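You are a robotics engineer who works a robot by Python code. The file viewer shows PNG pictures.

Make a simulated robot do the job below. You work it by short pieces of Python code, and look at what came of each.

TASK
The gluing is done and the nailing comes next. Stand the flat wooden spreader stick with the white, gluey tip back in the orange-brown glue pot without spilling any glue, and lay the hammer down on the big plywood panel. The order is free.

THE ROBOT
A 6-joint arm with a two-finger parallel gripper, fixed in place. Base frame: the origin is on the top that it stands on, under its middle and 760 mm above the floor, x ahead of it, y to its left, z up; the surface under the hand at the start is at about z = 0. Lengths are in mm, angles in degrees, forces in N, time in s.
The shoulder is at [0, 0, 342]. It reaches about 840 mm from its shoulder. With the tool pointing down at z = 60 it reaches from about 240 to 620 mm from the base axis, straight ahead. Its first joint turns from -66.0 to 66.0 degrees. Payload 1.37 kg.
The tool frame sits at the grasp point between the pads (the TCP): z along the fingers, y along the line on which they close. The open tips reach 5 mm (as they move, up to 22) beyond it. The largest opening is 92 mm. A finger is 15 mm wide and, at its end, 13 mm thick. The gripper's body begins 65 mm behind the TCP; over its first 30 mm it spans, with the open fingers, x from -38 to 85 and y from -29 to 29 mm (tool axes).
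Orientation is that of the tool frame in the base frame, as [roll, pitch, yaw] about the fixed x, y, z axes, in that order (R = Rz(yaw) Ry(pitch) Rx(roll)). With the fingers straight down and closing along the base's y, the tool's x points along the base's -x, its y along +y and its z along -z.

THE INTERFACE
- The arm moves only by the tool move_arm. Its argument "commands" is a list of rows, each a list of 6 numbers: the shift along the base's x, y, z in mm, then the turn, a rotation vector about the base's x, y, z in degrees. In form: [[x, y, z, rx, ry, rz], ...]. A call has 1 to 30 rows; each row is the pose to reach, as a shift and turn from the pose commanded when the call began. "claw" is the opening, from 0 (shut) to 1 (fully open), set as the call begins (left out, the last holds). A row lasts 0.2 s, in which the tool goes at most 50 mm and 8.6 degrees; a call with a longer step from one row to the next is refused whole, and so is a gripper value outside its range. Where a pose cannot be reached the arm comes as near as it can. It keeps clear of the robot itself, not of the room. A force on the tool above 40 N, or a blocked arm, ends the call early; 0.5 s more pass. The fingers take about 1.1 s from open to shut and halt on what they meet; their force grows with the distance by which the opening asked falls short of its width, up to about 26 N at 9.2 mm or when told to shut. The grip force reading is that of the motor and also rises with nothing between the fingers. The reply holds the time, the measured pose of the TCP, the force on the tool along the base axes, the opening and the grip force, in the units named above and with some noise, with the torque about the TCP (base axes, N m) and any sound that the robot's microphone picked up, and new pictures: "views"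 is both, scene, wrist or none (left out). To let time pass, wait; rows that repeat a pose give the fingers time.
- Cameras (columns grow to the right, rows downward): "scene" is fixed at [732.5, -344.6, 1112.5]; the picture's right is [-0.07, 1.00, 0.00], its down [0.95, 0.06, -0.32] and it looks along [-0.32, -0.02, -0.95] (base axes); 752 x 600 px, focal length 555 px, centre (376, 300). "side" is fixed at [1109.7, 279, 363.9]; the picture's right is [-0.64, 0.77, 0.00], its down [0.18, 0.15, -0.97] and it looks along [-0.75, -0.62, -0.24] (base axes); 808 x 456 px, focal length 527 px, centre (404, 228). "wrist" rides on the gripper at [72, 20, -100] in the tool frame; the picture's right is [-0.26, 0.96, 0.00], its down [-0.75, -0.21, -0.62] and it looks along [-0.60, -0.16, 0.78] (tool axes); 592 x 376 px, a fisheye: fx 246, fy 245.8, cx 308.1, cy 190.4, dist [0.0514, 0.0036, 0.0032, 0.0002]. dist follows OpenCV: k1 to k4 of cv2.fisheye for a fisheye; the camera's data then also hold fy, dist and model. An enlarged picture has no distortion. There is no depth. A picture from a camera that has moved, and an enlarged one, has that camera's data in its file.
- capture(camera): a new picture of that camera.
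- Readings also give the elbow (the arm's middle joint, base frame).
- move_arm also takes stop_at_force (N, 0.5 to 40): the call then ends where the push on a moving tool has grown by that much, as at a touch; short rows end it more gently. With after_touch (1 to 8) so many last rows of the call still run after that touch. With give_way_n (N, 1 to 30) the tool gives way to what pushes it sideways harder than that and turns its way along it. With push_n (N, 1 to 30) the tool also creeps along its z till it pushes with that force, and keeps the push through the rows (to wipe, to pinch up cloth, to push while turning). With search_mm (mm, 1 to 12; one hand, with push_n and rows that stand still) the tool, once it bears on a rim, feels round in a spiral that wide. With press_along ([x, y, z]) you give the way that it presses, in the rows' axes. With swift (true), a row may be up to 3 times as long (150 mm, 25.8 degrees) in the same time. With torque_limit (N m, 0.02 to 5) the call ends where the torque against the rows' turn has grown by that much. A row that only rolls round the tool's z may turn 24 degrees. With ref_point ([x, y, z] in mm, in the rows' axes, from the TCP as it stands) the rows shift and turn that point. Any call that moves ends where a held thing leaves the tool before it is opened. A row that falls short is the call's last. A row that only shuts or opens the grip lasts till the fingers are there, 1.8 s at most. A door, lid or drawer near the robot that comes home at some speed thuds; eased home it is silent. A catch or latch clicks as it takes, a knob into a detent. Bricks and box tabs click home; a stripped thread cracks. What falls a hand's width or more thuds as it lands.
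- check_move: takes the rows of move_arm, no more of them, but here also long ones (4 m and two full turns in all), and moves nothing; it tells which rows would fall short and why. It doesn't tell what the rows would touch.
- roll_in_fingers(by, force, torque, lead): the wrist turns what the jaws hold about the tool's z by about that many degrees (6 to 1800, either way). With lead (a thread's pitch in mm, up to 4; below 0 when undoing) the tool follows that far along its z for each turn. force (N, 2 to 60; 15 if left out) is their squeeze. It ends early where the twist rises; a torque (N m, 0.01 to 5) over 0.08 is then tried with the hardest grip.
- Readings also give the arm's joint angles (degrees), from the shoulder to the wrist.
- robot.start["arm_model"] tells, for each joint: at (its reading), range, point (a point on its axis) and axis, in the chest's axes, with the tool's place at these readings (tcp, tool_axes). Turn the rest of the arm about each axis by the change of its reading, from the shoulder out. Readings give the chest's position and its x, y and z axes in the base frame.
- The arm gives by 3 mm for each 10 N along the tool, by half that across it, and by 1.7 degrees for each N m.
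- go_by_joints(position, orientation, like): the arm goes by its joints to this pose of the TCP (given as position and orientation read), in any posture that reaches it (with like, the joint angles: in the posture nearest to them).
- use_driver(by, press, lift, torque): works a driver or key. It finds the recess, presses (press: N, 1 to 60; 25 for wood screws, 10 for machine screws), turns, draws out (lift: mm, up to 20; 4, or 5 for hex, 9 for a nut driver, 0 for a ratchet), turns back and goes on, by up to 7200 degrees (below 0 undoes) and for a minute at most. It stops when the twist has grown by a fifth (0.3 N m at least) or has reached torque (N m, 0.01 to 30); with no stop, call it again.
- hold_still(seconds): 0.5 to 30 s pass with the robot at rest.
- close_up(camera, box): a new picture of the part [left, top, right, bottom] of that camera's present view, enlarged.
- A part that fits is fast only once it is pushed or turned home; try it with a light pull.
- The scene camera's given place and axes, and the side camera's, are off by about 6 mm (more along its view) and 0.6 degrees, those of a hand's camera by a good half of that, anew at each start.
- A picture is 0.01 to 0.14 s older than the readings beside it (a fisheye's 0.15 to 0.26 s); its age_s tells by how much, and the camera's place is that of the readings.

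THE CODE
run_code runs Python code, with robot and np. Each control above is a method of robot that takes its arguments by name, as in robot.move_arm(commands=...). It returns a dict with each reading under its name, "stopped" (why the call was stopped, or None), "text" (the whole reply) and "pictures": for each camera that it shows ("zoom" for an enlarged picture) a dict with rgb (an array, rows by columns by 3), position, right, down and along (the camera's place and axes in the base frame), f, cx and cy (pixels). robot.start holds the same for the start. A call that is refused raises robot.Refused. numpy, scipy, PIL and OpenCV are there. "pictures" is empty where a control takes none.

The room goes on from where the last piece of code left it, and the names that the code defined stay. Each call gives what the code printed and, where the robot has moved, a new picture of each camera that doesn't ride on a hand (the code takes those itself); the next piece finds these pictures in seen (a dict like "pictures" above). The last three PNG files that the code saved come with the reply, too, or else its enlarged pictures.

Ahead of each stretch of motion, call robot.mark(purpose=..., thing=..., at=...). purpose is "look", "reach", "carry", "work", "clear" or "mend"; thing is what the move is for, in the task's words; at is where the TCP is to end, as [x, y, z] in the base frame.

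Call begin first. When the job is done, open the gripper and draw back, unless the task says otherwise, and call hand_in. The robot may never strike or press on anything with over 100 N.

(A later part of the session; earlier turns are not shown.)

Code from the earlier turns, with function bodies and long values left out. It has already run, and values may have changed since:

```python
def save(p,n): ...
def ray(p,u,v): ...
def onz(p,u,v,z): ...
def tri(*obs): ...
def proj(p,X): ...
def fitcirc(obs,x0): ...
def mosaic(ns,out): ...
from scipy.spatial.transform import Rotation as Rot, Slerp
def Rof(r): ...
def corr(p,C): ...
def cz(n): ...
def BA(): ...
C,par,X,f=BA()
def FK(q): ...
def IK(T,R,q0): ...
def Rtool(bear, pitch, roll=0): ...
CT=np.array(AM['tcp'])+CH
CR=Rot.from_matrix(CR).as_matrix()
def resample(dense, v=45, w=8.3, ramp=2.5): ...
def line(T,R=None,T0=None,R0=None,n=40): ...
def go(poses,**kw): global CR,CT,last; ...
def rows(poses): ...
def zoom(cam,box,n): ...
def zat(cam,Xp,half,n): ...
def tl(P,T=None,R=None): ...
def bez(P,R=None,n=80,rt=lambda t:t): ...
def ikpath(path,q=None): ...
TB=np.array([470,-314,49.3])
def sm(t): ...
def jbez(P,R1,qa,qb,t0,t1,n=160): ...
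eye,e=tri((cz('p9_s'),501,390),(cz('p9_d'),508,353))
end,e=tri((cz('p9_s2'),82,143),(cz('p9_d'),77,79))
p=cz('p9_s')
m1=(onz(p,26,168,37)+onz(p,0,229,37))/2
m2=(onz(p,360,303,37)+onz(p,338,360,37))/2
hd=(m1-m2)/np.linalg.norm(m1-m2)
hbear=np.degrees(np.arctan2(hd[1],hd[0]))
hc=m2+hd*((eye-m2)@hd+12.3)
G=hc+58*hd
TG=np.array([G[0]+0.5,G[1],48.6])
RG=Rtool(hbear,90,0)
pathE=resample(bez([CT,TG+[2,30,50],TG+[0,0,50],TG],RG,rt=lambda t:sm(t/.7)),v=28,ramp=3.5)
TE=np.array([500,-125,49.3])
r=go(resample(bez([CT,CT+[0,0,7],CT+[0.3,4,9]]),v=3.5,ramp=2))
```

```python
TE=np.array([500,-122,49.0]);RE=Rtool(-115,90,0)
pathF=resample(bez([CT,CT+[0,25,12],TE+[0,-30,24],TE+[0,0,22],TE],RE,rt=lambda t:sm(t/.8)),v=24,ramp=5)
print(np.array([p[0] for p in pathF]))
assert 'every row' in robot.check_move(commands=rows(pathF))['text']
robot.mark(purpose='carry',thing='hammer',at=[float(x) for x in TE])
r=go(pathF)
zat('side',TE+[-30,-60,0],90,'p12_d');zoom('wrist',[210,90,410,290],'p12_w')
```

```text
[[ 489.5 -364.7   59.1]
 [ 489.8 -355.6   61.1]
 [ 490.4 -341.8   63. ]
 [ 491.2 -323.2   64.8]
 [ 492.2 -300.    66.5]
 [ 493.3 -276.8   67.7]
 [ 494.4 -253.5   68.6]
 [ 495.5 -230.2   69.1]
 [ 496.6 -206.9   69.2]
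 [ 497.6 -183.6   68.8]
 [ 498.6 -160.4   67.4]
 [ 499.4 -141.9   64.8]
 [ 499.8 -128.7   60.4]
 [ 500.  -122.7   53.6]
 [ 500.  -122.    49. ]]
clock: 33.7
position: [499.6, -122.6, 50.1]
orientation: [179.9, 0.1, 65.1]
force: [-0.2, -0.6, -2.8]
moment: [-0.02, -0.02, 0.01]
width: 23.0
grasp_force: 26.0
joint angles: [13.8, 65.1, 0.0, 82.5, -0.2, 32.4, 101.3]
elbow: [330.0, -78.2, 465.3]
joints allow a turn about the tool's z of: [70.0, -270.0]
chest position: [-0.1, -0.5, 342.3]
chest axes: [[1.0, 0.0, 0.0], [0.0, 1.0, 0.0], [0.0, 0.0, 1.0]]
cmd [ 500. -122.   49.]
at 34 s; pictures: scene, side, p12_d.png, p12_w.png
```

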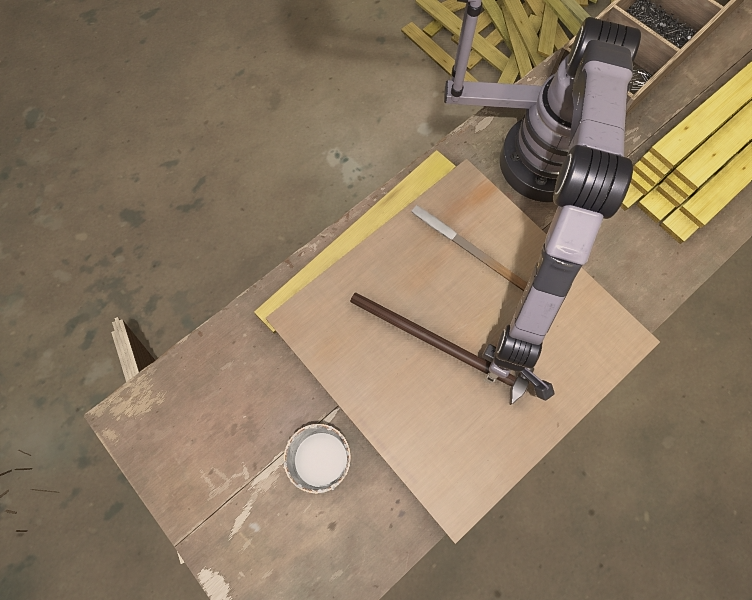

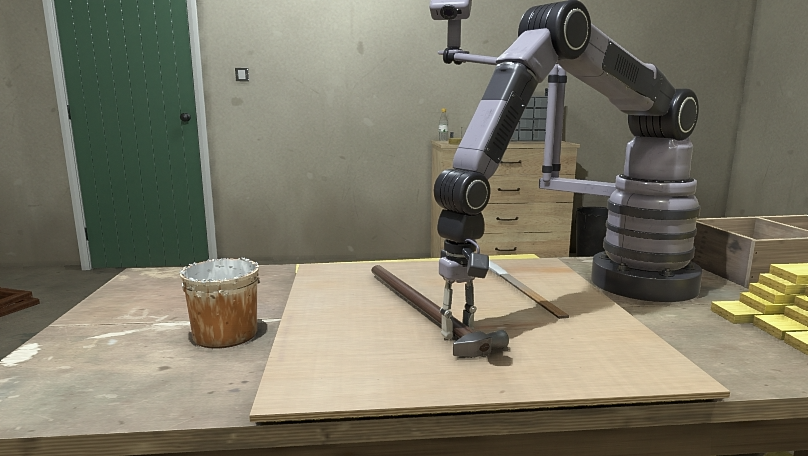

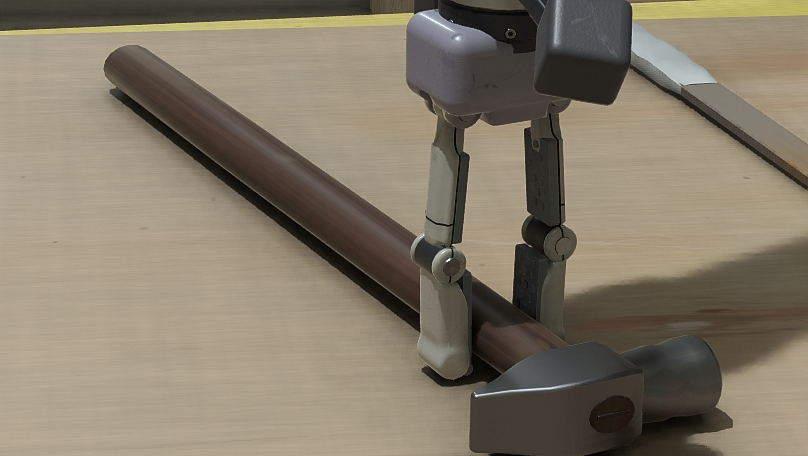

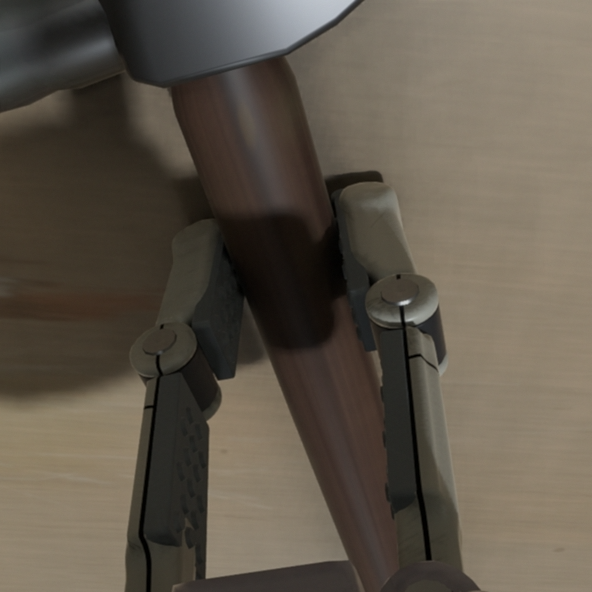

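```python
dry=(X['s1']+X['s2'])/2;tip=(X['s3']+X['s4'])/2;sd=tip-dry;sd[2]=0;Ls=np.linalg.norm(sd);sd/=Ls;sb=np.degrees(np.arctan2(sd[1],sd[0]));print(Ls,sb)
TS=dry+62*sd;TS[2]=47.6;RS=Rtool(sb,90,0)
qs,e=IK(TS,RS,last['joint angles']);print(TS,qs,e)
tipT=np.array([-(Ls-62),0,18.5])
POT=np.array([689.8,-441.2,0]);gam=-10.;gd=np.array([np.cos(np.radians(gam)),np.sin(np.radians(gam)),0])
RV=Rtool(gam,-6,180);TV=POT-10*gd+[0,0,150]-RV@tipT
RF=Rtool(gam,-9,180);TF=POT-33*gd+[0,0,4]-RF@tipT
print(TV,TF)
_c=(CT,CR);CT,CR=TS,RS
pathS=resample(bez([TS,TS+[0,0,130],TS+[170,-90,300],TV+[-120,80,40],TV],RV,n=200,rt=lambda t:sm((t-.06)/.92)),v=40,w=7,ramp=4)
CT,CR=_c
for (T,R),q in zip(pathS+[(TF,RF)],ikpath(pathS+[(TF,RF)],qs)): print(T,q,(T+R@tipT).round(0))
```

```text
319.1750243131161 -124.34613099582944
[300.  -81.8  47.6] [ 15.3  54.6   0.  131.3   0.   -5.9 109.1] 3.864362165404082e-05
[ 635.4 -431.6  403.8] [ 599.7 -425.3  255.1]
[300.4 -82.   57.3] [ 15.3  52.8   0.  131.9   0.   -4.7 109.    0. ] [ 155. -294.   39.]
[302.8 -83.4  76.4] [ 15.4  49.3   0.  132.3   0.1  -1.6 108.9   0. ] [ 158. -296.   58.]
[309.9 -87.7 104.2] [ 16.1  44.3   0.  132.1   7.9   3.1 100.7   0. ] [ 164. -299.   83.]
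[323.5 -96.8 139.3] [ 18.1  38.3   0.  131.1  17.7   8.   90.6   0. ] [ 173. -304.  106.]
[ 339.8 -108.9  172.3] [ 20.9  33.4   0.  129.5  28.5  12.   80.    0. ] [ 184. -308.  121.]
[ 357.5 -123.2  202.8] [ 24.1  29.7   0.  127.5  39.8  15.6  69.6   0. ] [ 198. -312.  129.]
[ 374.1 -137.9  228.9] [ 27.2  27.2   0.  125.5  50.2  18.9  60.6   0. ] [ 214. -315.  131.]
[ 389.9 -152.8  251.7] [ 30.   25.8   0.  123.4  59.6  22.1  53.2   0. ] [ 231. -317.  132.]
[ 405.1 -168.1  272.4] [ 32.7  25.1   0.  121.4  68.3  25.3  46.9   0. ] [ 251. -319.  130.]
[ 419.8 -183.7  291.3] [ 35.   25.    0.  119.4  76.3  28.6  41.7   0. ] [ 274. -320.  129.]
[ 434.3 -199.9  308.9] [ 37.   25.5   0.  117.3  83.8  31.9  37.5   0. ] [ 298. -322.  127.]
[ 448.5 -216.6  325.2] [ 38.8  26.3   0.  115.2  90.9  35.2  34.1   0. ] [ 325. -324.  126.]
[ 462.8 -234.   340.5] [ 40.2  27.6   0.  112.9  97.6  38.6  31.4   0. ] [ 355. -327.  126.]
[ 477.2 -252.2  354.9] [ 41.3  29.3   0.  110.4 104.   41.9  29.5   0. ] [ 386. -331.  127.]
[ 491.9 -271.3  368.2] [ 42.1  31.4   0.  107.5 110.2  45.   28.2   0. ] [ 420. -336.  129.]
[ 507.4 -291.6  380.5] [ 42.7  33.9   0.  104.  116.2  48.   27.5   0. ] [ 456. -343.  133.]
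[ 523.9 -313.6  391.8] [ 42.9  36.8   0.   99.7 121.9  50.5  27.5   0. ] [ 495. -353.  139.]
[ 542.6 -338.   401.6] [ 42.9  40.5   0.   94.2 127.5  52.4  28.3   0. ] [ 537. -366.  145.]
[ 565.5 -366.2  409.2] [ 42.7  45.4   0.   86.2 132.5  53.1  30.    0. ] [ 584. -384.  153.]
[ 591.5 -394.8  411.9] [ 42.3  51.2   0.   75.8 135.5  51.7  33.    0. ] [ 628. -406.  157.]
[ 612.7 -414.5  409.8] [ 42.1  56.3   0.   66.1 135.2  48.9  36.5   0. ] [ 656. -423.  156.]
[ 627.7 -426.2  406.2] [ 41.9  60.2   0.   58.4 133.3  46.2  40.    0. ] [ 672. -434.  152.]
[ 635.4 -431.6  403.8] [ 41.8  62.3   0.   54.1 131.9  44.7  42.1   0. ] [ 680. -439.  150.]
[ 599.7 -425.3  255.1] [ 43.6  74.3   0.   62.6 142.3  63.4  25.1   0. ] [ 657. -435.    4.]
at 34 s; pictures: none, as the robot has not moved
```

```python
robot.mark(purpose='carry',thing='hammer',at=[float(x) for x in CT+[0,0,-1.3]])
TS1=TS+[0,0,14]
_c=(CT,CR);CT=CT+[0,0,-1.3]
pathG=resample(bez([CT,CT+[0,0,50],CT+[-10,0,72],TS1+[15,-3,50],TS1+[0,0,30],TS1],RS,n=160,rt=lambda t:sm((t-.2)/.55)),v=30,ramp=3.5)
CT,CR=_c
print(np.array([p[0] for p in pathG]))
ck=robot.check_move(commands=rows(pathG+[(TS,RS)]))['text'];print(ck)
if 'every row' in ck:
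    r=go([(CT+[0,0,-1.3],CR)])
    robot.mark(purpose='clear',thing='hammer',at=[float(x) for x in CT])
    r=go([(CT,CR)],claw=0.48)
    robot.mark(purpose='reach',thing='spreader stick',at=[float(x) for x in TS])
    r=go(pathG)
    zat('side',TS+[0,0,-5],45,'p13_d');zoom('wrist',[210,90,410,290],'p13_w')
```

```text
[[ 499.8 -122.    55.5]
 [ 497.4 -121.6   70.8]
 [ 483.9 -119.2   89.1]
 [ 459.5 -114.5   99.7]
 [ 433.2 -109.3  104.1]
 [ 406.6 -103.9  105.3]
 [ 380.   -98.4  104.2]
 [ 353.6  -93.   100.6]
 [ 327.9  -87.6   93.9]
 [ 308.   -83.5   82.6]
 [ 300.7  -82.    69.3]
 [ 300.   -81.8   61.6]]
every row is in reach
clock: 34.0
position: [499.1, -122.4, 48.0]
orientation: [179.9, 0.1, 65.1]
force: [0.1, -0.6, -3.2]
moment: [-0.04, 0.03, -0.02]
width: 23.0
grasp_force: 26.0
joint angles: [13.8, 65.3, 0.0, 82.4, -0.1, 32.3, 101.2]
elbow: [331.1, -80.0, 462.9]
joints allow a turn about the tool's z of: [70.0, -270.0]
chest position: [-0.1, -0.5, 342.3]
chest axes: [[1.0, 0.0, 0.0], [0.0, 1.0, 0.0], [0.0, 0.0, 1.0]]
cmd [ 500.  -122.    47.7]
clock: 34.8
position: [499.8, -122.5, 48.7]
orientation: [179.9, 0.1, 65.1]
force: [-0.7, 0.4, -0.1]
mean force: [0.07, -0.1, -1.09]
moment: [-0.01, -0.02, 0.0]
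width: 43.9
grasp_force: 0.1
joint angles: [13.8, 65.3, 0.0, 82.3, -0.1, 32.4, 101.3]
elbow: [331.1, -80.0, 462.9]
joints allow a turn about the tool's z of: [70.0, -270.0]
chest position: [-0.1, -0.5, 342.3]
chest axes: [[1.0, 0.0, 0.0], [0.0, 1.0, 0.0], [0.0, 0.0, 1.0]]
cmd [ 500.  -122.    47.7]
clock: 37.6
position: [299.0, -81.3, 60.5]
orientation: [-179.9, -0.3, 55.8]
force: [-0.1, 0.0, 0.9]
moment: [0.01, 0.04, 0.01]
width: 43.9
grasp_force: 0.1
joint angles: [15.4, 52.2, 0.0, 132.4, -2.2, -4.6, 111.1]
elbow: [291.6, -81.8, 537.6]
joints allow a turn about the tool's z of: [70.0, -290.0]
chest position: [-0.1, -0.5, 342.3]
chest axes: [[1.0, 0.0, 0.0], [0.0, 1.0, 0.0], [0.0, 0.0, 1.0]]
cmd [300.  -81.8  61.6]
at 38 s; pictures: scene, side, p13_d.png, p13_w.png
```

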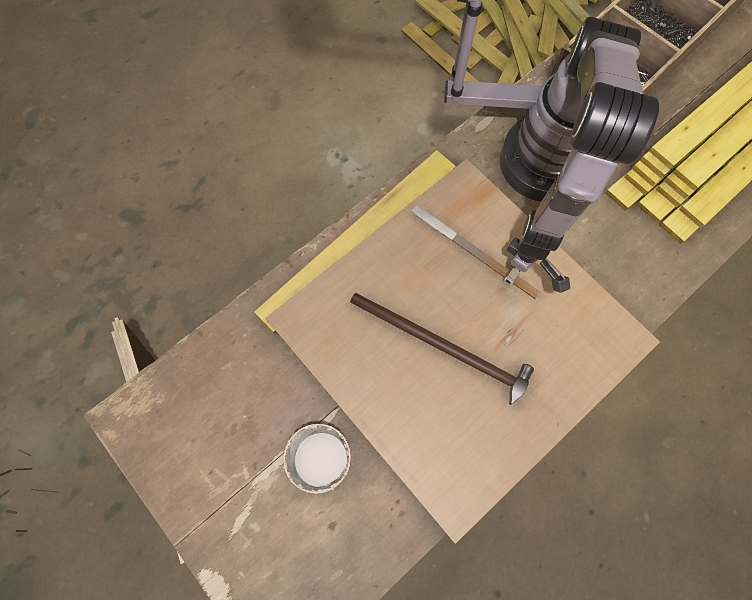

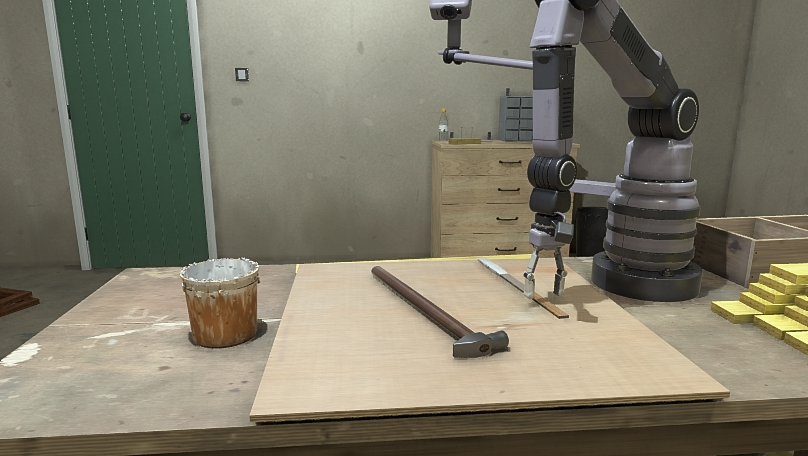

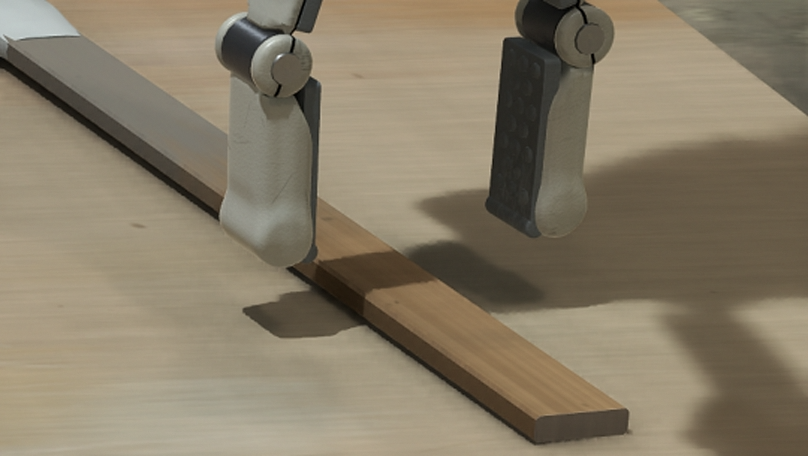

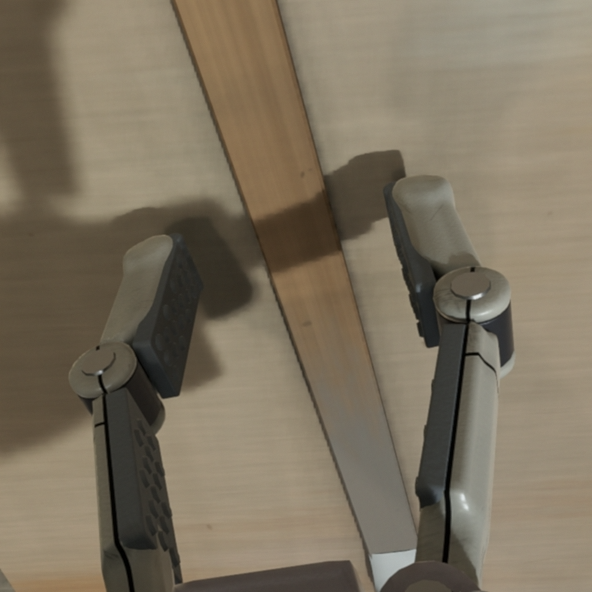

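```python
T=np.array(last['position']);R=Rof(last)
p=cz('p13_d');print(proj(p,T+R@[7.5,-22,20.7]),proj(p,T+R@[9.3,-31.8,-18.5]),proj(p,T+R@[9.3,31.8,-18.5]),'obs (533,237) (589,38) (286,70)',p['f']/np.linalg.norm(T-p['position']))
print(proj(p,X['s1']),proj(p,X['s2']),proj(p,X['s1']*[1,1,0]+[0,0,25]),proj(p,X['s2']*[1,1,0]+[0,0,25]))
p=cz('p13_w');print(proj(p,T+R@[9.3,-31.8,-18.5]),proj(p,T+R@[9.3,31.8,-18.5]),'obs (96,360) (470,285)')
for q in [(176,0),(276,0),(272,275),(342,252),(371,553),(415,548)]: print(tl(onz(p,*q,31)))
print(tri((p,209,526),(cz('stick_d'),320,267)),tri((p,209,526),(cz('stick_s'),409.5,394)))
```

```text
[531.7 243.1] [596.7  45.5] [295.6  75.5] obs (533,237) (589,38) (286,70) 5.059514249174361
[626.4 411. ] [535.1 417.1] [624.5 433.9] [533.  444.9]
[109.  350.1] [483.7 272.4] obs (96,360) (470,285)
[ 49.6 -10.8  29.8]
[44.7  7.3 29.7]
[-16.6 -10.9  29.4]
[-14.3   7.3  29.4]
[-147.7  -10.5   28.7]
[-148.5    5.6   28.7]
(array([  18. , -265.7,  -91. ]), array([15.3, 15.3])) (array([ 272.6, -124. ,   64. ]), array([38.3, 38.3]))
at 38 s; pictures: none, as the robot has not moved
```

```python
TS[2]=47.2
robot.mark(purpose='reach',thing='spreader stick',at=[float(x) for x in TS])
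r=go(resample(line(TS),v=6,ramp=2.5))
if not r['stopped'] and np.linalg.norm(r['force'])<6:
    r=go([(CT,CR)],claw=0.0)
zat('side',TS+[0,0,-5],45,'p14_d');zoom('wrist',[210,90,410,290],'p14_w')
```

```text
clock: 38.7
position: [300.5, -81.8, 46.2]
orientation: [180.0, -0.3, 55.8]
force: [0.3, -0.8, -0.5]
moment: [-0.02, 0.0, 0.0]
width: 43.9
grasp_force: 0.1
joint angles: [15.3, 54.7, 0.0, 131.4, -1.5, -6.1, 110.5]
elbow: [299.3, -79.9, 523.6]
joints allow a turn about the tool's z of: [60.0, -280.0]
chest position: [-0.1, -0.5, 342.3]
chest axes: [[1.0, 0.0, 0.0], [0.0, 1.0, 0.0], [0.0, 0.0, 1.0]]
cmd [300.  -81.8  47.2]
clock: 39.7
position: [299.2, -81.5, 47.8]
orientation: [180.0, -0.3, 55.8]
force: [0.4, -0.4, 2.4]
mean force: [-0.05, 0.27, 1.25]
moment: [-0.04, 0.02, -0.01]
width: 19.1
grasp_force: 25.6
joint angles: [15.3, 54.5, 0.0, 131.6, -1.5, -6.2, 110.4]
elbow: [299.1, -83.1, 523.2]
joints allow a turn about the tool's z of: [60.0, -280.0]
chest position: [-0.1, -0.5, 342.3]
chest axes: [[1.0, 0.0, 0.0], [0.0, 1.0, 0.0], [0.0, 0.0, 1.0]]
cmd [300.  -81.8  47.2]
at 40 s; pictures: scene, side, p14_d.png, p14_w.png
```

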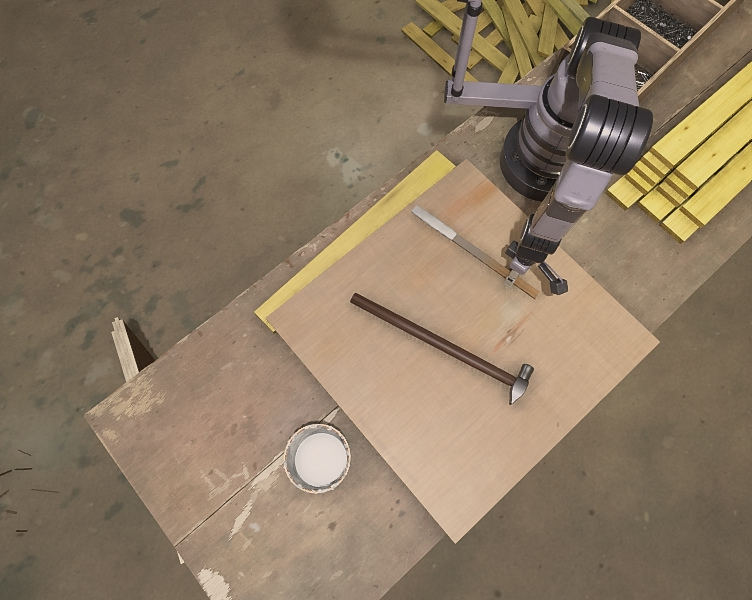

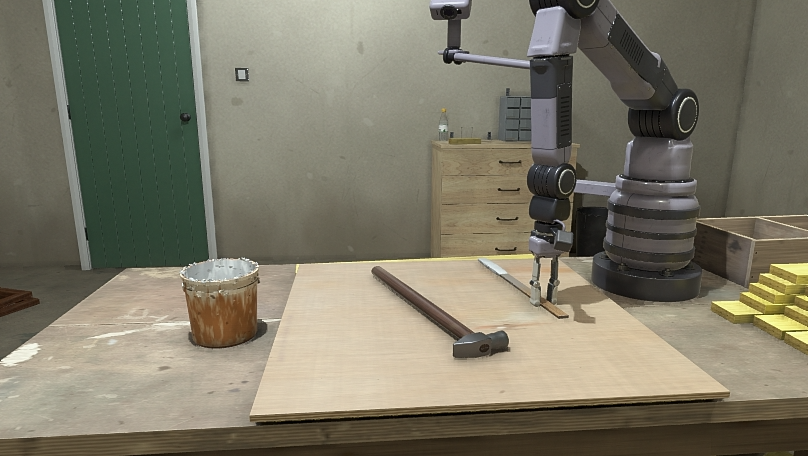

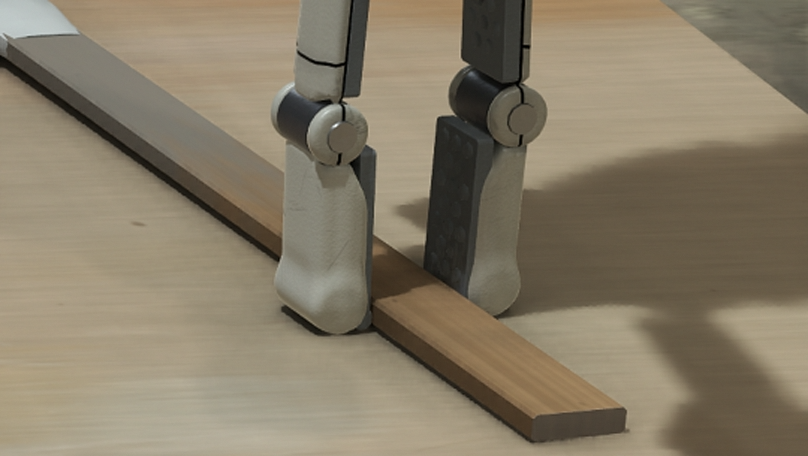

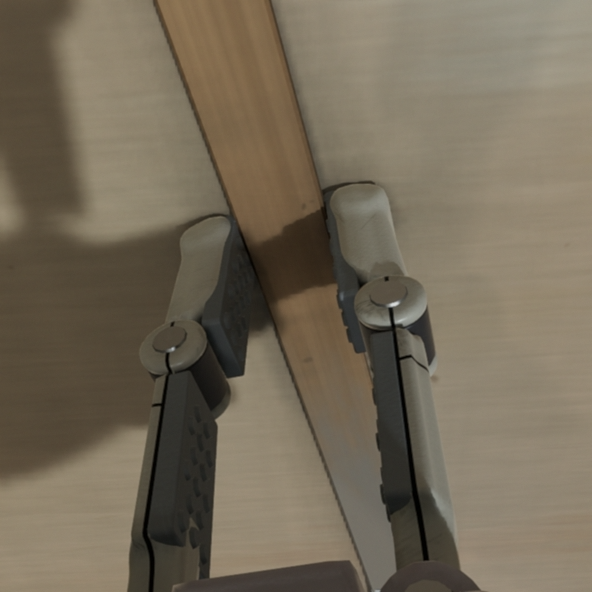

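```python
robot.mark(purpose='carry',thing='spreader stick',at=[float(x) for x in TF])
r=go(resample(line(CT+[0,0,18]),v=7,ramp=2.5))
zoom('side',[465,235,605,330],'p15_d');zoom('wrist',[210,90,410,290],'p15_w')
pathS=resample(bez([CT,CT+[0,0,150],CT+[150,-80,285],TV+[-120,80,40],TV],RV,n=200,rt=lambda t:sm((t-.08)/.90)),v=36,w=6.5,ramp=4)
for (T,R),q in zip(pathS+[(TF,RF)],ikpath(pathS+[(TF,RF)])): print(T,q,(T+R@tipT).round(0))
print(robot.check_move(commands=rows(pathS+[(TF,RF)]))['text'])
```

```text
clock: 41.1
position: [300.0, -81.2, 64.9]
orientation: [180.0, -0.3, 55.8]
force: [0.1, -0.3, 0.4]
moment: [0.0, 0.01, 0.02]
width: 19.1
grasp_force: 25.8
joint angles: [15.3, 51.3, 0.0, 132.6, -2.6, -4.0, 111.6]
elbow: [287.3, -78.3, 542.6]
joints allow a turn about the tool's z of: [70.0, -290.0]
chest position: [-0.1, -0.5, 342.3]
chest axes: [[1.0, 0.0, 0.0], [0.0, 1.0, 0.0], [0.0, 0.0, 1.0]]
cmd [300.  -81.8  65.2]
[300.2 -81.9  74. ] [ 15.3  49.7   0.  132.8   0.   -2.5 109.    0. ] [ 155. -294.   55.]
[301.7 -82.8  91.4] [ 15.4  46.4   0.  133.2  -0.3   0.3 109.3   0. ] [ 157. -295.   73.]
[306.4 -85.6 117.2] [ 15.6  41.8   0.  132.9   0.2   5.3 108.6   0. ] [ 161. -298.   99.]
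[316.3 -92.2 150.2] [ 16.8  36.2   0.  131.6   5.   11.  103.3   0. ] [ 169. -302.  126.]
[ 329.4 -101.8  181.3] [ 19.   31.5   0.  129.9  12.4  15.2  95.9   0. ] [ 178. -307.  144.]
[ 344.7 -114.   210.5] [ 21.9  27.6   0.  127.9  21.7  18.3  87.1   0. ] [ 188. -311.  154.]
[ 360.2 -127.6  236.1] [ 25.   25.    0.  125.9  31.9  20.7  77.9   0. ] [ 201. -314.  158.]
[ 374.8 -141.2  257.5] [ 27.8  23.4   0.  123.9  41.9  22.8  69.5   0. ] [ 215. -317.  157.]
[ 388.8 -155.   276.3] [ 30.5  22.5   0.  122.1  51.6  24.9  61.7   0. ] [ 230. -318.  155.]
[ 402.3 -169.1  293.2] [ 33.   22.3   0.  120.4  60.9  27.1  54.7   0. ] [ 248. -320.  152.]
[ 415.6 -183.5  308.6] [ 35.2  22.5   0.  118.7  69.7  29.5  48.6   0. ] [ 269. -321.  148.]
[ 428.7 -198.4  323. ] [ 37.2  23.2   0.  117.   78.   32.1  43.3   0. ] [ 291. -323.  144.]
[ 441.9 -213.8  336.3] [ 38.9  24.2   0.  115.2  85.7  34.9  38.9   0. ] [ 316. -324.  141.]
[ 455.1 -229.8  348.8] [ 40.3  25.6   0.  113.3  92.9  37.8  35.3   0. ] [ 342. -327.  138.]
[ 468.5 -246.5  360.4] [ 41.4  27.3   0.  111.2  99.8  40.7  32.4   0. ] [ 371. -330.  137.]
[ 482.3 -263.9  371.4] [ 42.2  29.3   0.  108.7 106.2  43.7  30.3   0. ] [ 402. -334.  136.]
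[ 496.7 -282.3  381.5] [ 42.8  31.7   0.  105.9 112.3  46.5  28.9   0. ] [ 436. -340.  138.]
[ 512.  -302.   390.9] [ 43.1  34.4   0.  102.4 118.1  49.1  28.2   0. ] [ 471. -348.  140.]
[ 528.7 -323.3  399.3] [ 43.2  37.7   0.   97.9 123.7  51.3  28.2   0. ] [ 509. -358.  144.]
[ 548.1 -347.3  406.5] [ 43.   41.7   0.   92.  129.   52.8  29.    0. ] [ 551. -371.  150.]
[ 570.8 -373.6  411.2] [ 42.7  46.6   0.   84.  133.4  53.   30.7   0. ] [ 594. -389.  155.]
[ 595.2 -398.8  412. ] [ 42.3  52.1   0.   74.1 135.6  51.3  33.6   0. ] [ 633. -409.  157.]
[ 614.7 -416.2  409.4] [ 42.1  56.8   0.   65.1 135.1  48.6  37.    0. ] [ 658. -424.  155.]
[ 628.4 -426.8  406. ] [ 41.9  60.4   0.   58.  133.2  46.1  40.2   0. ] [ 673. -435.  152.]
[ 635.4 -431.6  403.8] [ 41.8  62.3   0.   54.1 131.9  44.7  42.1   0. ] [ 680. -439.  150.]
[ 599.7 -425.3  255.1] [ 43.6  74.3   0.   62.6 142.3  63.4  25.1   0. ] [ 657. -435.    4.]
every row is in reach
at 41 s; pictures: scene, side, p15_d.png, p15_w.png
```

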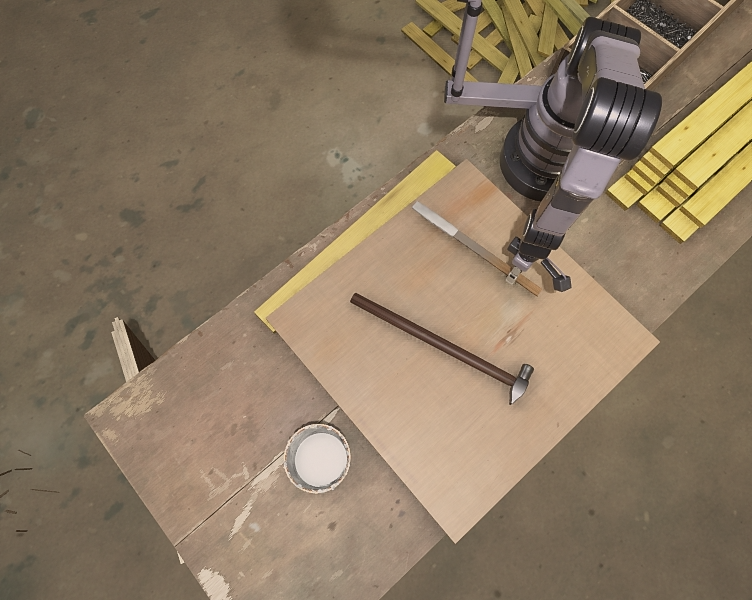

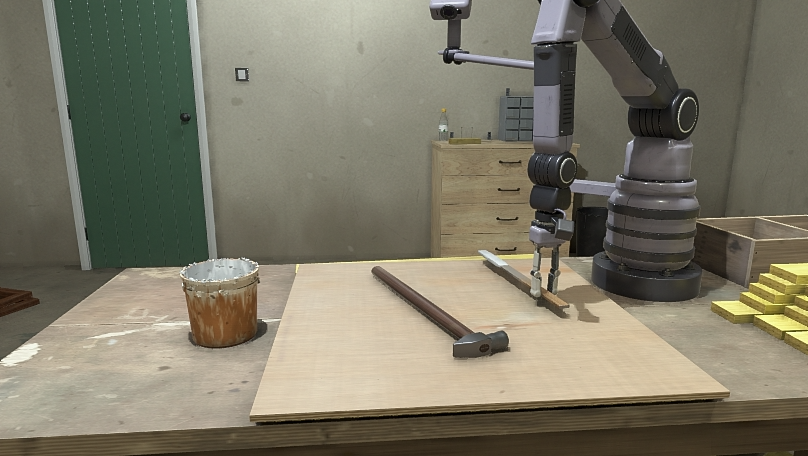

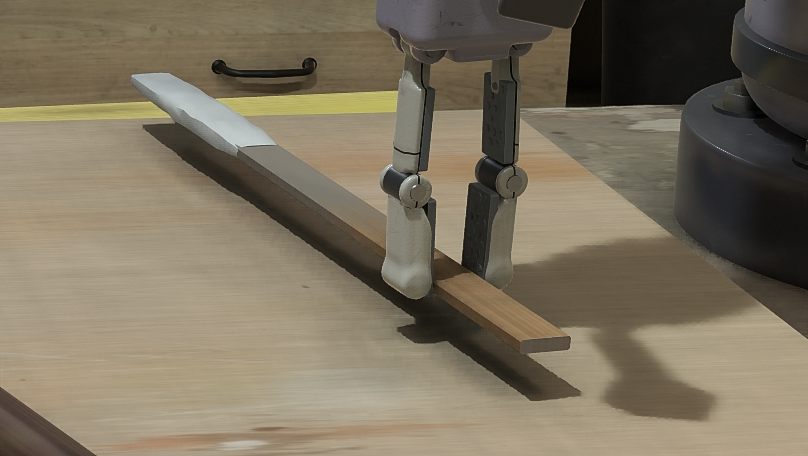

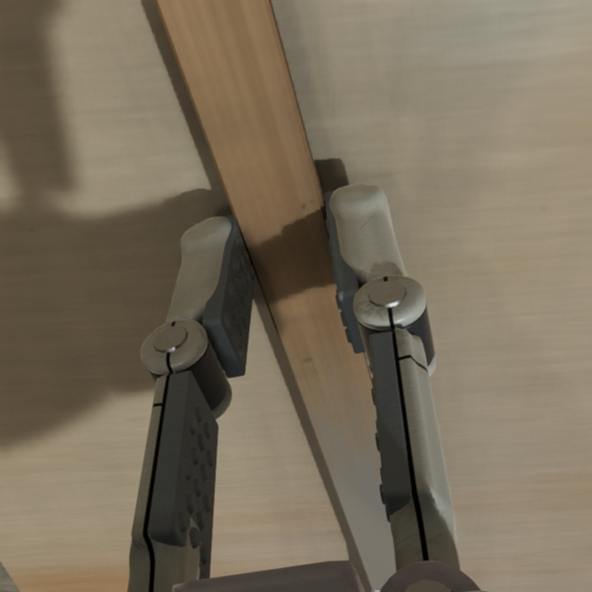

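```python
CR=Rot.from_matrix(FK(last['joint angles'])[1]).as_matrix()
assert 'every row' in robot.check_move(commands=rows(pathS))['text']
robot.mark(purpose='carry',thing='spreader stick',at=[float(x) for x in TV])
r=go(pathS)
tp=CT+CR@tipT
zat('side',tp+[0,0,-35],110,'p16_d');zat('scene',tp+[0,0,60],65,'p16_s');zoom('wrist',[230,150,430,350],'p16_w')
```

```text
clock: 46.6
position: [635.7, -430.5, 403.2]
orientation: [-0.6, -84.3, 170.6]
force: [-0.1, 0.1, -0.8]
moment: [-0.03, 0.03, 0.0]
width: 19.1
grasp_force: 25.5
joint angles: [41.7, 62.2, 0.0, 54.2, 131.8, 44.4, 42.2]
elbow: [247.1, -219.7, 483.1]
joints allow a turn about the tool's z of: [130.0, -210.0]
chest position: [-0.1, -0.5, 342.3]
chest axes: [[1.0, 0.0, 0.0], [0.0, 1.0, 0.0], [0.0, 0.0, 1.0]]
cmd [ 635.4 -431.6  403.8]
at 47 s; pictures: scene, side, p16_d.png, p16_s.png, p16_w.png
```

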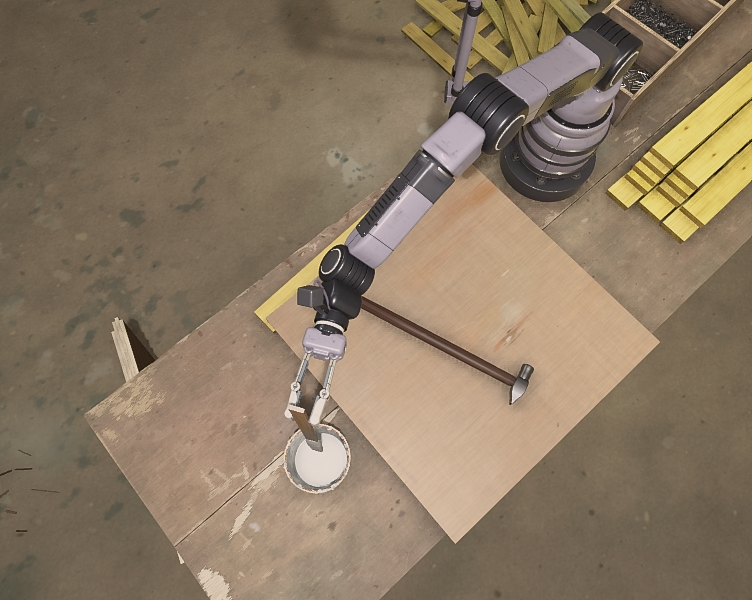

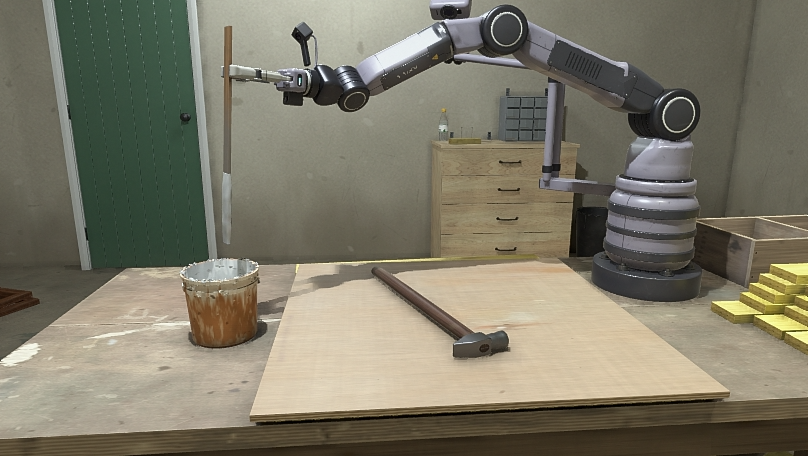

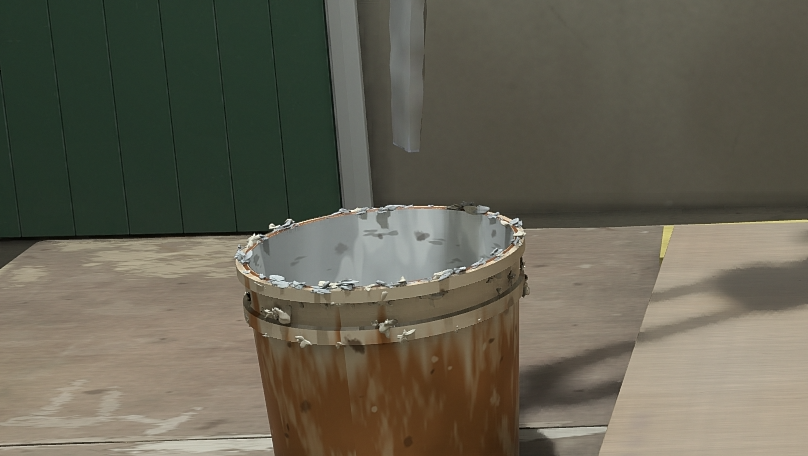

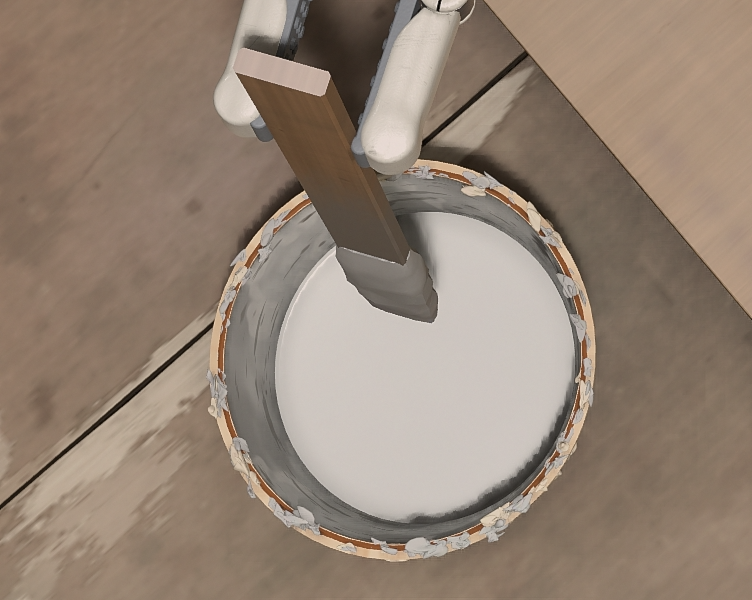

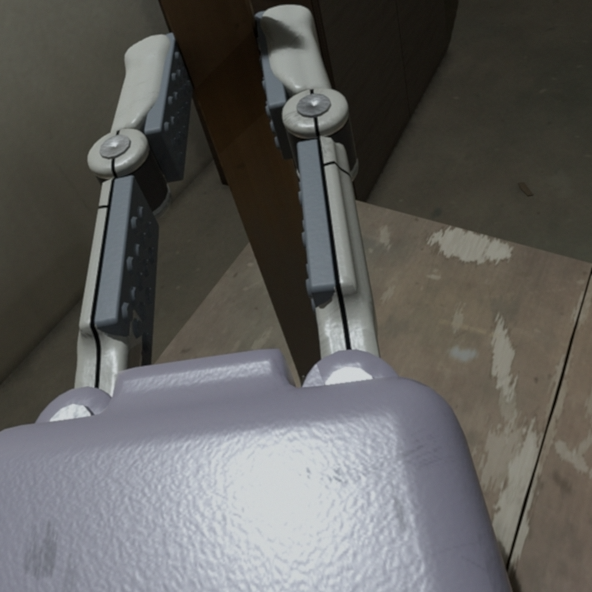

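```python
gl=np.cross([0,0,1],gd)
def potf(P): d=P-POT;return np.array([d@gd,d@gl,P[2]])
P,e=tri((cz('p16_s'),432,322),(cz('p16_d'),406,151));print('tip corner',P,e,tl(P,CT,CR),potf(P))
zat('side',CT+CR@[30,0,19],70,'p16_d2');zat('side',CT+CR@[-205,0,19],85,'p16_d3')
for n in ('p16_s','p16_d2','p16_d3'):
    print(n,[proj(cz(n),CT+CR@np.array(q)) for q in [(62,-9.5,22),(62,9.5,22),(-149,-9.5,21),(-257,-9.5,21),(-257,9.5,21)]])
pp=cz('pot_d');B=np.array([onz(pp,*q,0) for q in [(250,398),(457,378),(330,416),(400,405),(270,409),(430,395)]]);print(np.linalg.norm(B[:,:2]-POT[:2],axis=1))
for z in (0,20,40,60):
    P=np.array([onz(cz('pot_s'),*q,z) for q in [(248,320),(545,300),(402,160),(395,468)]]); print(z,(P[2,0]+P[3,0])/2,(P[0,1]+P[1,1])/2,np.linalg.norm(P[0]-P[1]),np.linalg.norm(P[2]-P[3]))
```

```text
tip corner [ 681.9 -429.5  151.1] [0.2 0.2] [-256.1  -10.1   18.8] [ -9.8  10.1 151.1]
p16_s [array([324.3,  76.7]), array([232. ,  53.1]), array([401.1, 263. ]), array([427.6, 330.1]), array([364.2, 313.5])]
p16_d2 [array([411.2,  88.3]), array([380.7,  96.1]), array([391.8, 942.2]), array([ 380.7, 1350.1]), array([ 352.8, 1335.8])]
p16_d3 [array([ 430.4, -646. ]), array([ 405.3, -639.6]), array([414.5,  56.8]), array([405.3, 392.4]), array([382.3, 380.6])]
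[47.8 51.2 47.  48.3 47.1 50.1]
0 688.196673140752 -444.6164932330005 99.80685743716356 99.52011374692947
20 688.9225408740915 -442.68248437010607 98.00375645503357 97.72219304842683
40 689.6484086074311 -440.7484755072117 96.20065547290362 95.92427234992432
60 690.3742763407706 -438.81446664431735 94.3975544907737 94.12635165142169
at 47 s; pictures: p16_d2.png, p16_d3.png
```

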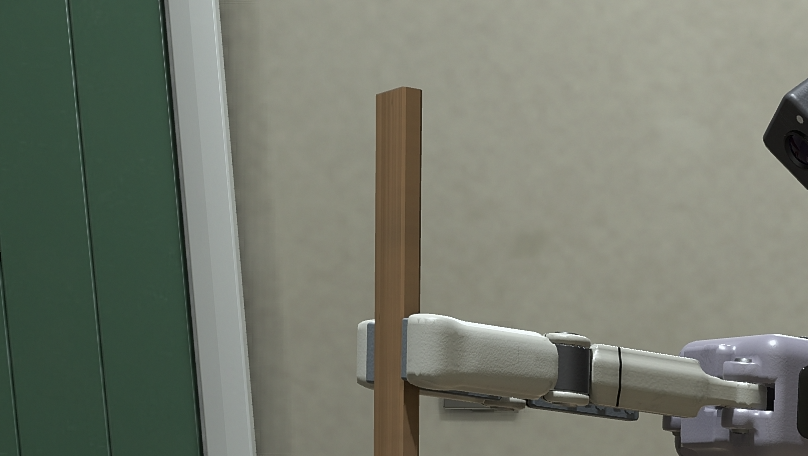

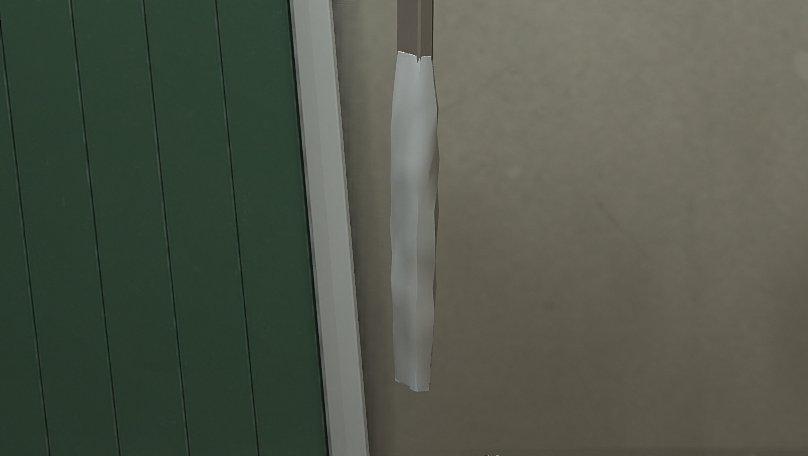

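```python
tipT=np.array([-256.2,-0.5,15.8]);RF=Rtool(gam,-9.8,180)
def at(s_,z): return POT+s_*gd+[0,0,z]-RF@tipT
TF=at(-31.3,3)
p1=resample(line(at(-28,48),RF),v=22,ramp=3)
p2=[(at(s_,z),RF) for s_,z in [(-28.7,43),(-29.4,38),(-30,33),(-30.5,28),(-31,23),(-31.3,18),(-31.3,14),(-31.3,11)]+[(-31.3,z) for z in np.arange(9,-1.5,-1.2)]]
assert 'every row' in robot.check_move(commands=rows(p1+p2))['text']
robot.mark(purpose='carry',thing='spreader stick',at=[float(x) for x in TF])
r=go(p1)
if not r['stopped'] and np.linalg.norm(r['force'])<3:
    r=go(p2,stop_at_force=2.0)
print(potf(np.array(r['position'])+Rof(r)@tipT))
zat('side',POT+[0,0,100],90,'p17_d');zat('scene',POT+[-20,0,110],60,'p17_s')
```

```text
clock: 48.5
position: [602.8, -425.4, 297.5]
orientation: [-0.6, -80.4, 170.6]
force: [-0.1, -0.8, -0.3]
moment: [0.01, 0.04, 0.02]
width: 19.1
grasp_force: 25.7
joint angles: [43.4, 69.8, 0.0, 63.9, 141.8, 61.3, 27.1]
elbow: [251.0, -239.6, 437.6]
joints allow a turn about the tool's z of: [140.0, -200.0]
chest position: [-0.1, -0.5, 342.3]
chest axes: [[1.0, 0.0, 0.0], [0.0, 1.0, 0.0], [0.0, 0.0, 1.0]]
cmd [ 603.9 -426.6  297.8]
clock: 51.9
position: [600.5, -424.9, 254.7]
orientation: [-0.4, -80.2, 170.5]
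force: [0.8, 0.0, -0.3]
moment: [0.0, -0.01, -0.01]
width: 19.1
grasp_force: 26.0
joint angles: [43.5, 74.9, 0.0, 61.8, 142.6, 63.8, 25.1]
elbow: [255.5, -243.7, 407.3]
joints allow a turn about the tool's z of: [140.0, -190.0]
chest position: [-0.1, -0.5, 342.3]
chest axes: [[1.0, 0.0, 0.0], [0.0, 1.0, 0.0], [0.0, 0.0, 1.0]]
stopped in row 15: the force on the tool changed by as much as was asked; the commanded pose now lies on the row's line, as far along as the tool got
cmd [ 600.5 -424.9  254.7]
[-31.6   1.5   4.9]
at 52 s; pictures: scene, side, p17_d.png, p17_s.png
```

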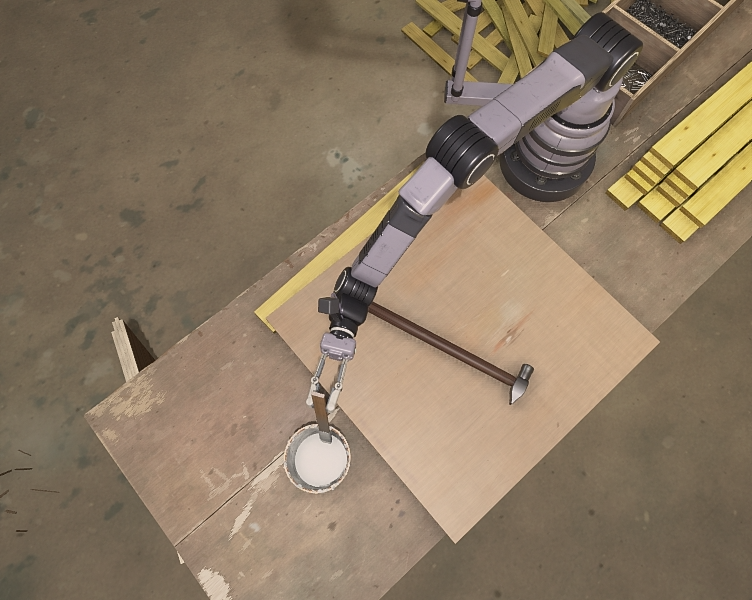

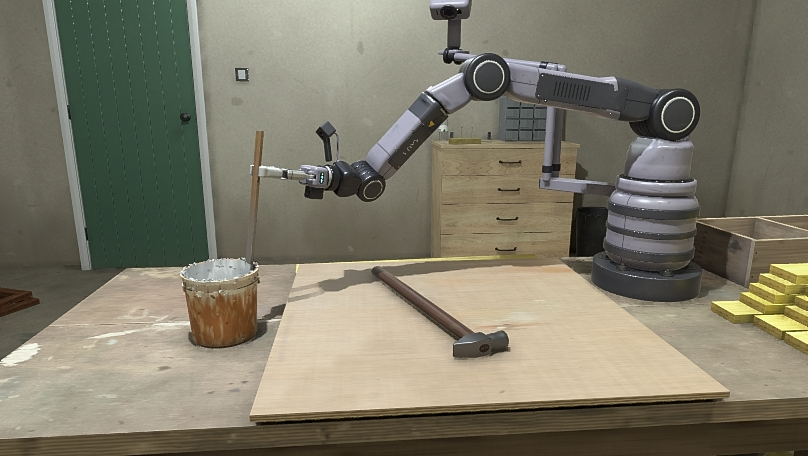

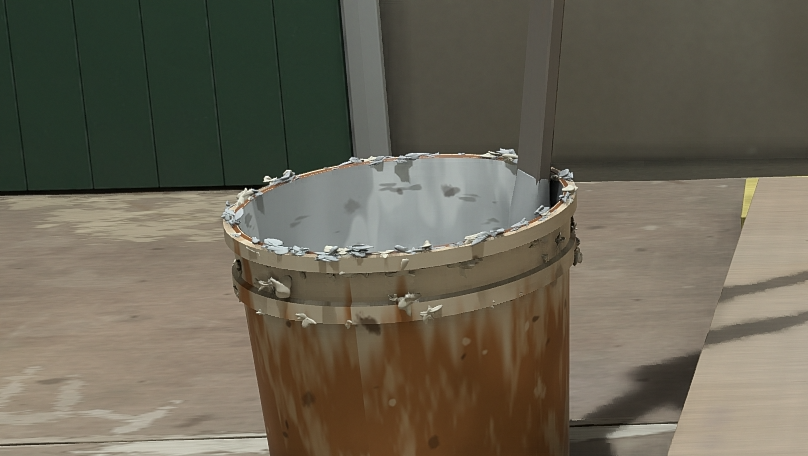

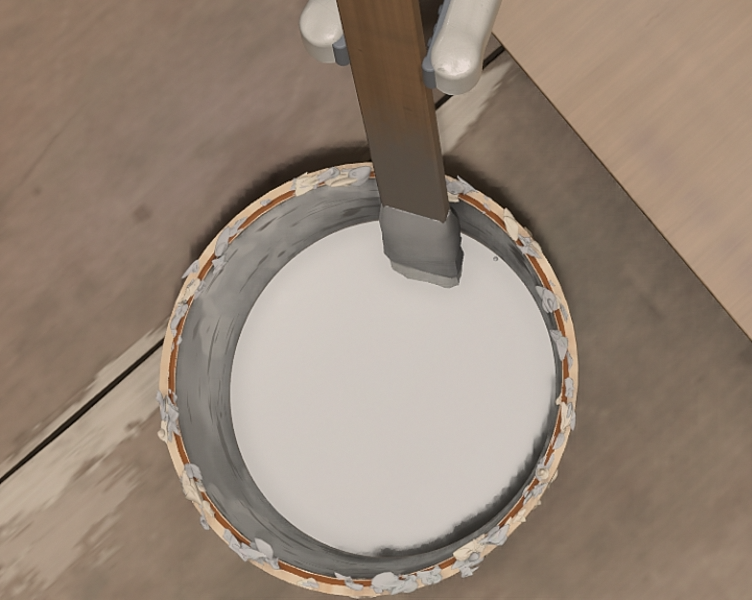

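```python
P,e=tri((cz('p17_s'),444,222),(cz('p17_d'),538,181));P2,e2=tri((cz('p17_s'),381,206),(cz('p17_d'),517,170));print(potf(P),e,potf(P2),e2)
gap=53.4-np.hypot(potf(P)[0]-5.8,potf(P)[1]);print('gap',gap)
if gap<4:
    robot.mark(purpose='clear',thing='spreader stick',at=[float(x) for x in CT])
    r=go([(CT,CR)],claw=0.6)
    zat('side',POT+[-30,0,170],190,'p18_d');zat('scene',POT+[-40,0,110],75,'p18_s');zoom('wrist',[210,90,410,290],'p18_w')
```

```text
[-45.1   9.4 110.2] [0.4 0.4] [-45.2  -8.9 109.9] [0.6 0.6]
gap 1.6648753400582237
clock: 52.9
position: [600.5, -424.9, 254.7]
orientation: [-0.4, -80.2, 170.5]
force: [-0.3, 0.1, 0.2]
mean force: [-0.22, -0.03, 0.06]
moment: [-0.01, 0.02, -0.01]
width: 55.3
grasp_force: 0.0
joint angles: [43.5, 74.9, 0.0, 61.8, 142.6, 63.8, 25.0]
elbow: [255.5, -243.7, 407.3]
joints allow a turn about the tool's z of: [140.0, -190.0]
chest position: [-0.1, -0.5, 342.3]
chest axes: [[1.0, 0.0, 0.0], [0.0, 1.0, 0.0], [0.0, 0.0, 1.0]]
cmd [ 600.5 -424.9  254.7]
at 53 s; pictures: scene, side, p18_d.png, p18_s.png, p18_w.png
```

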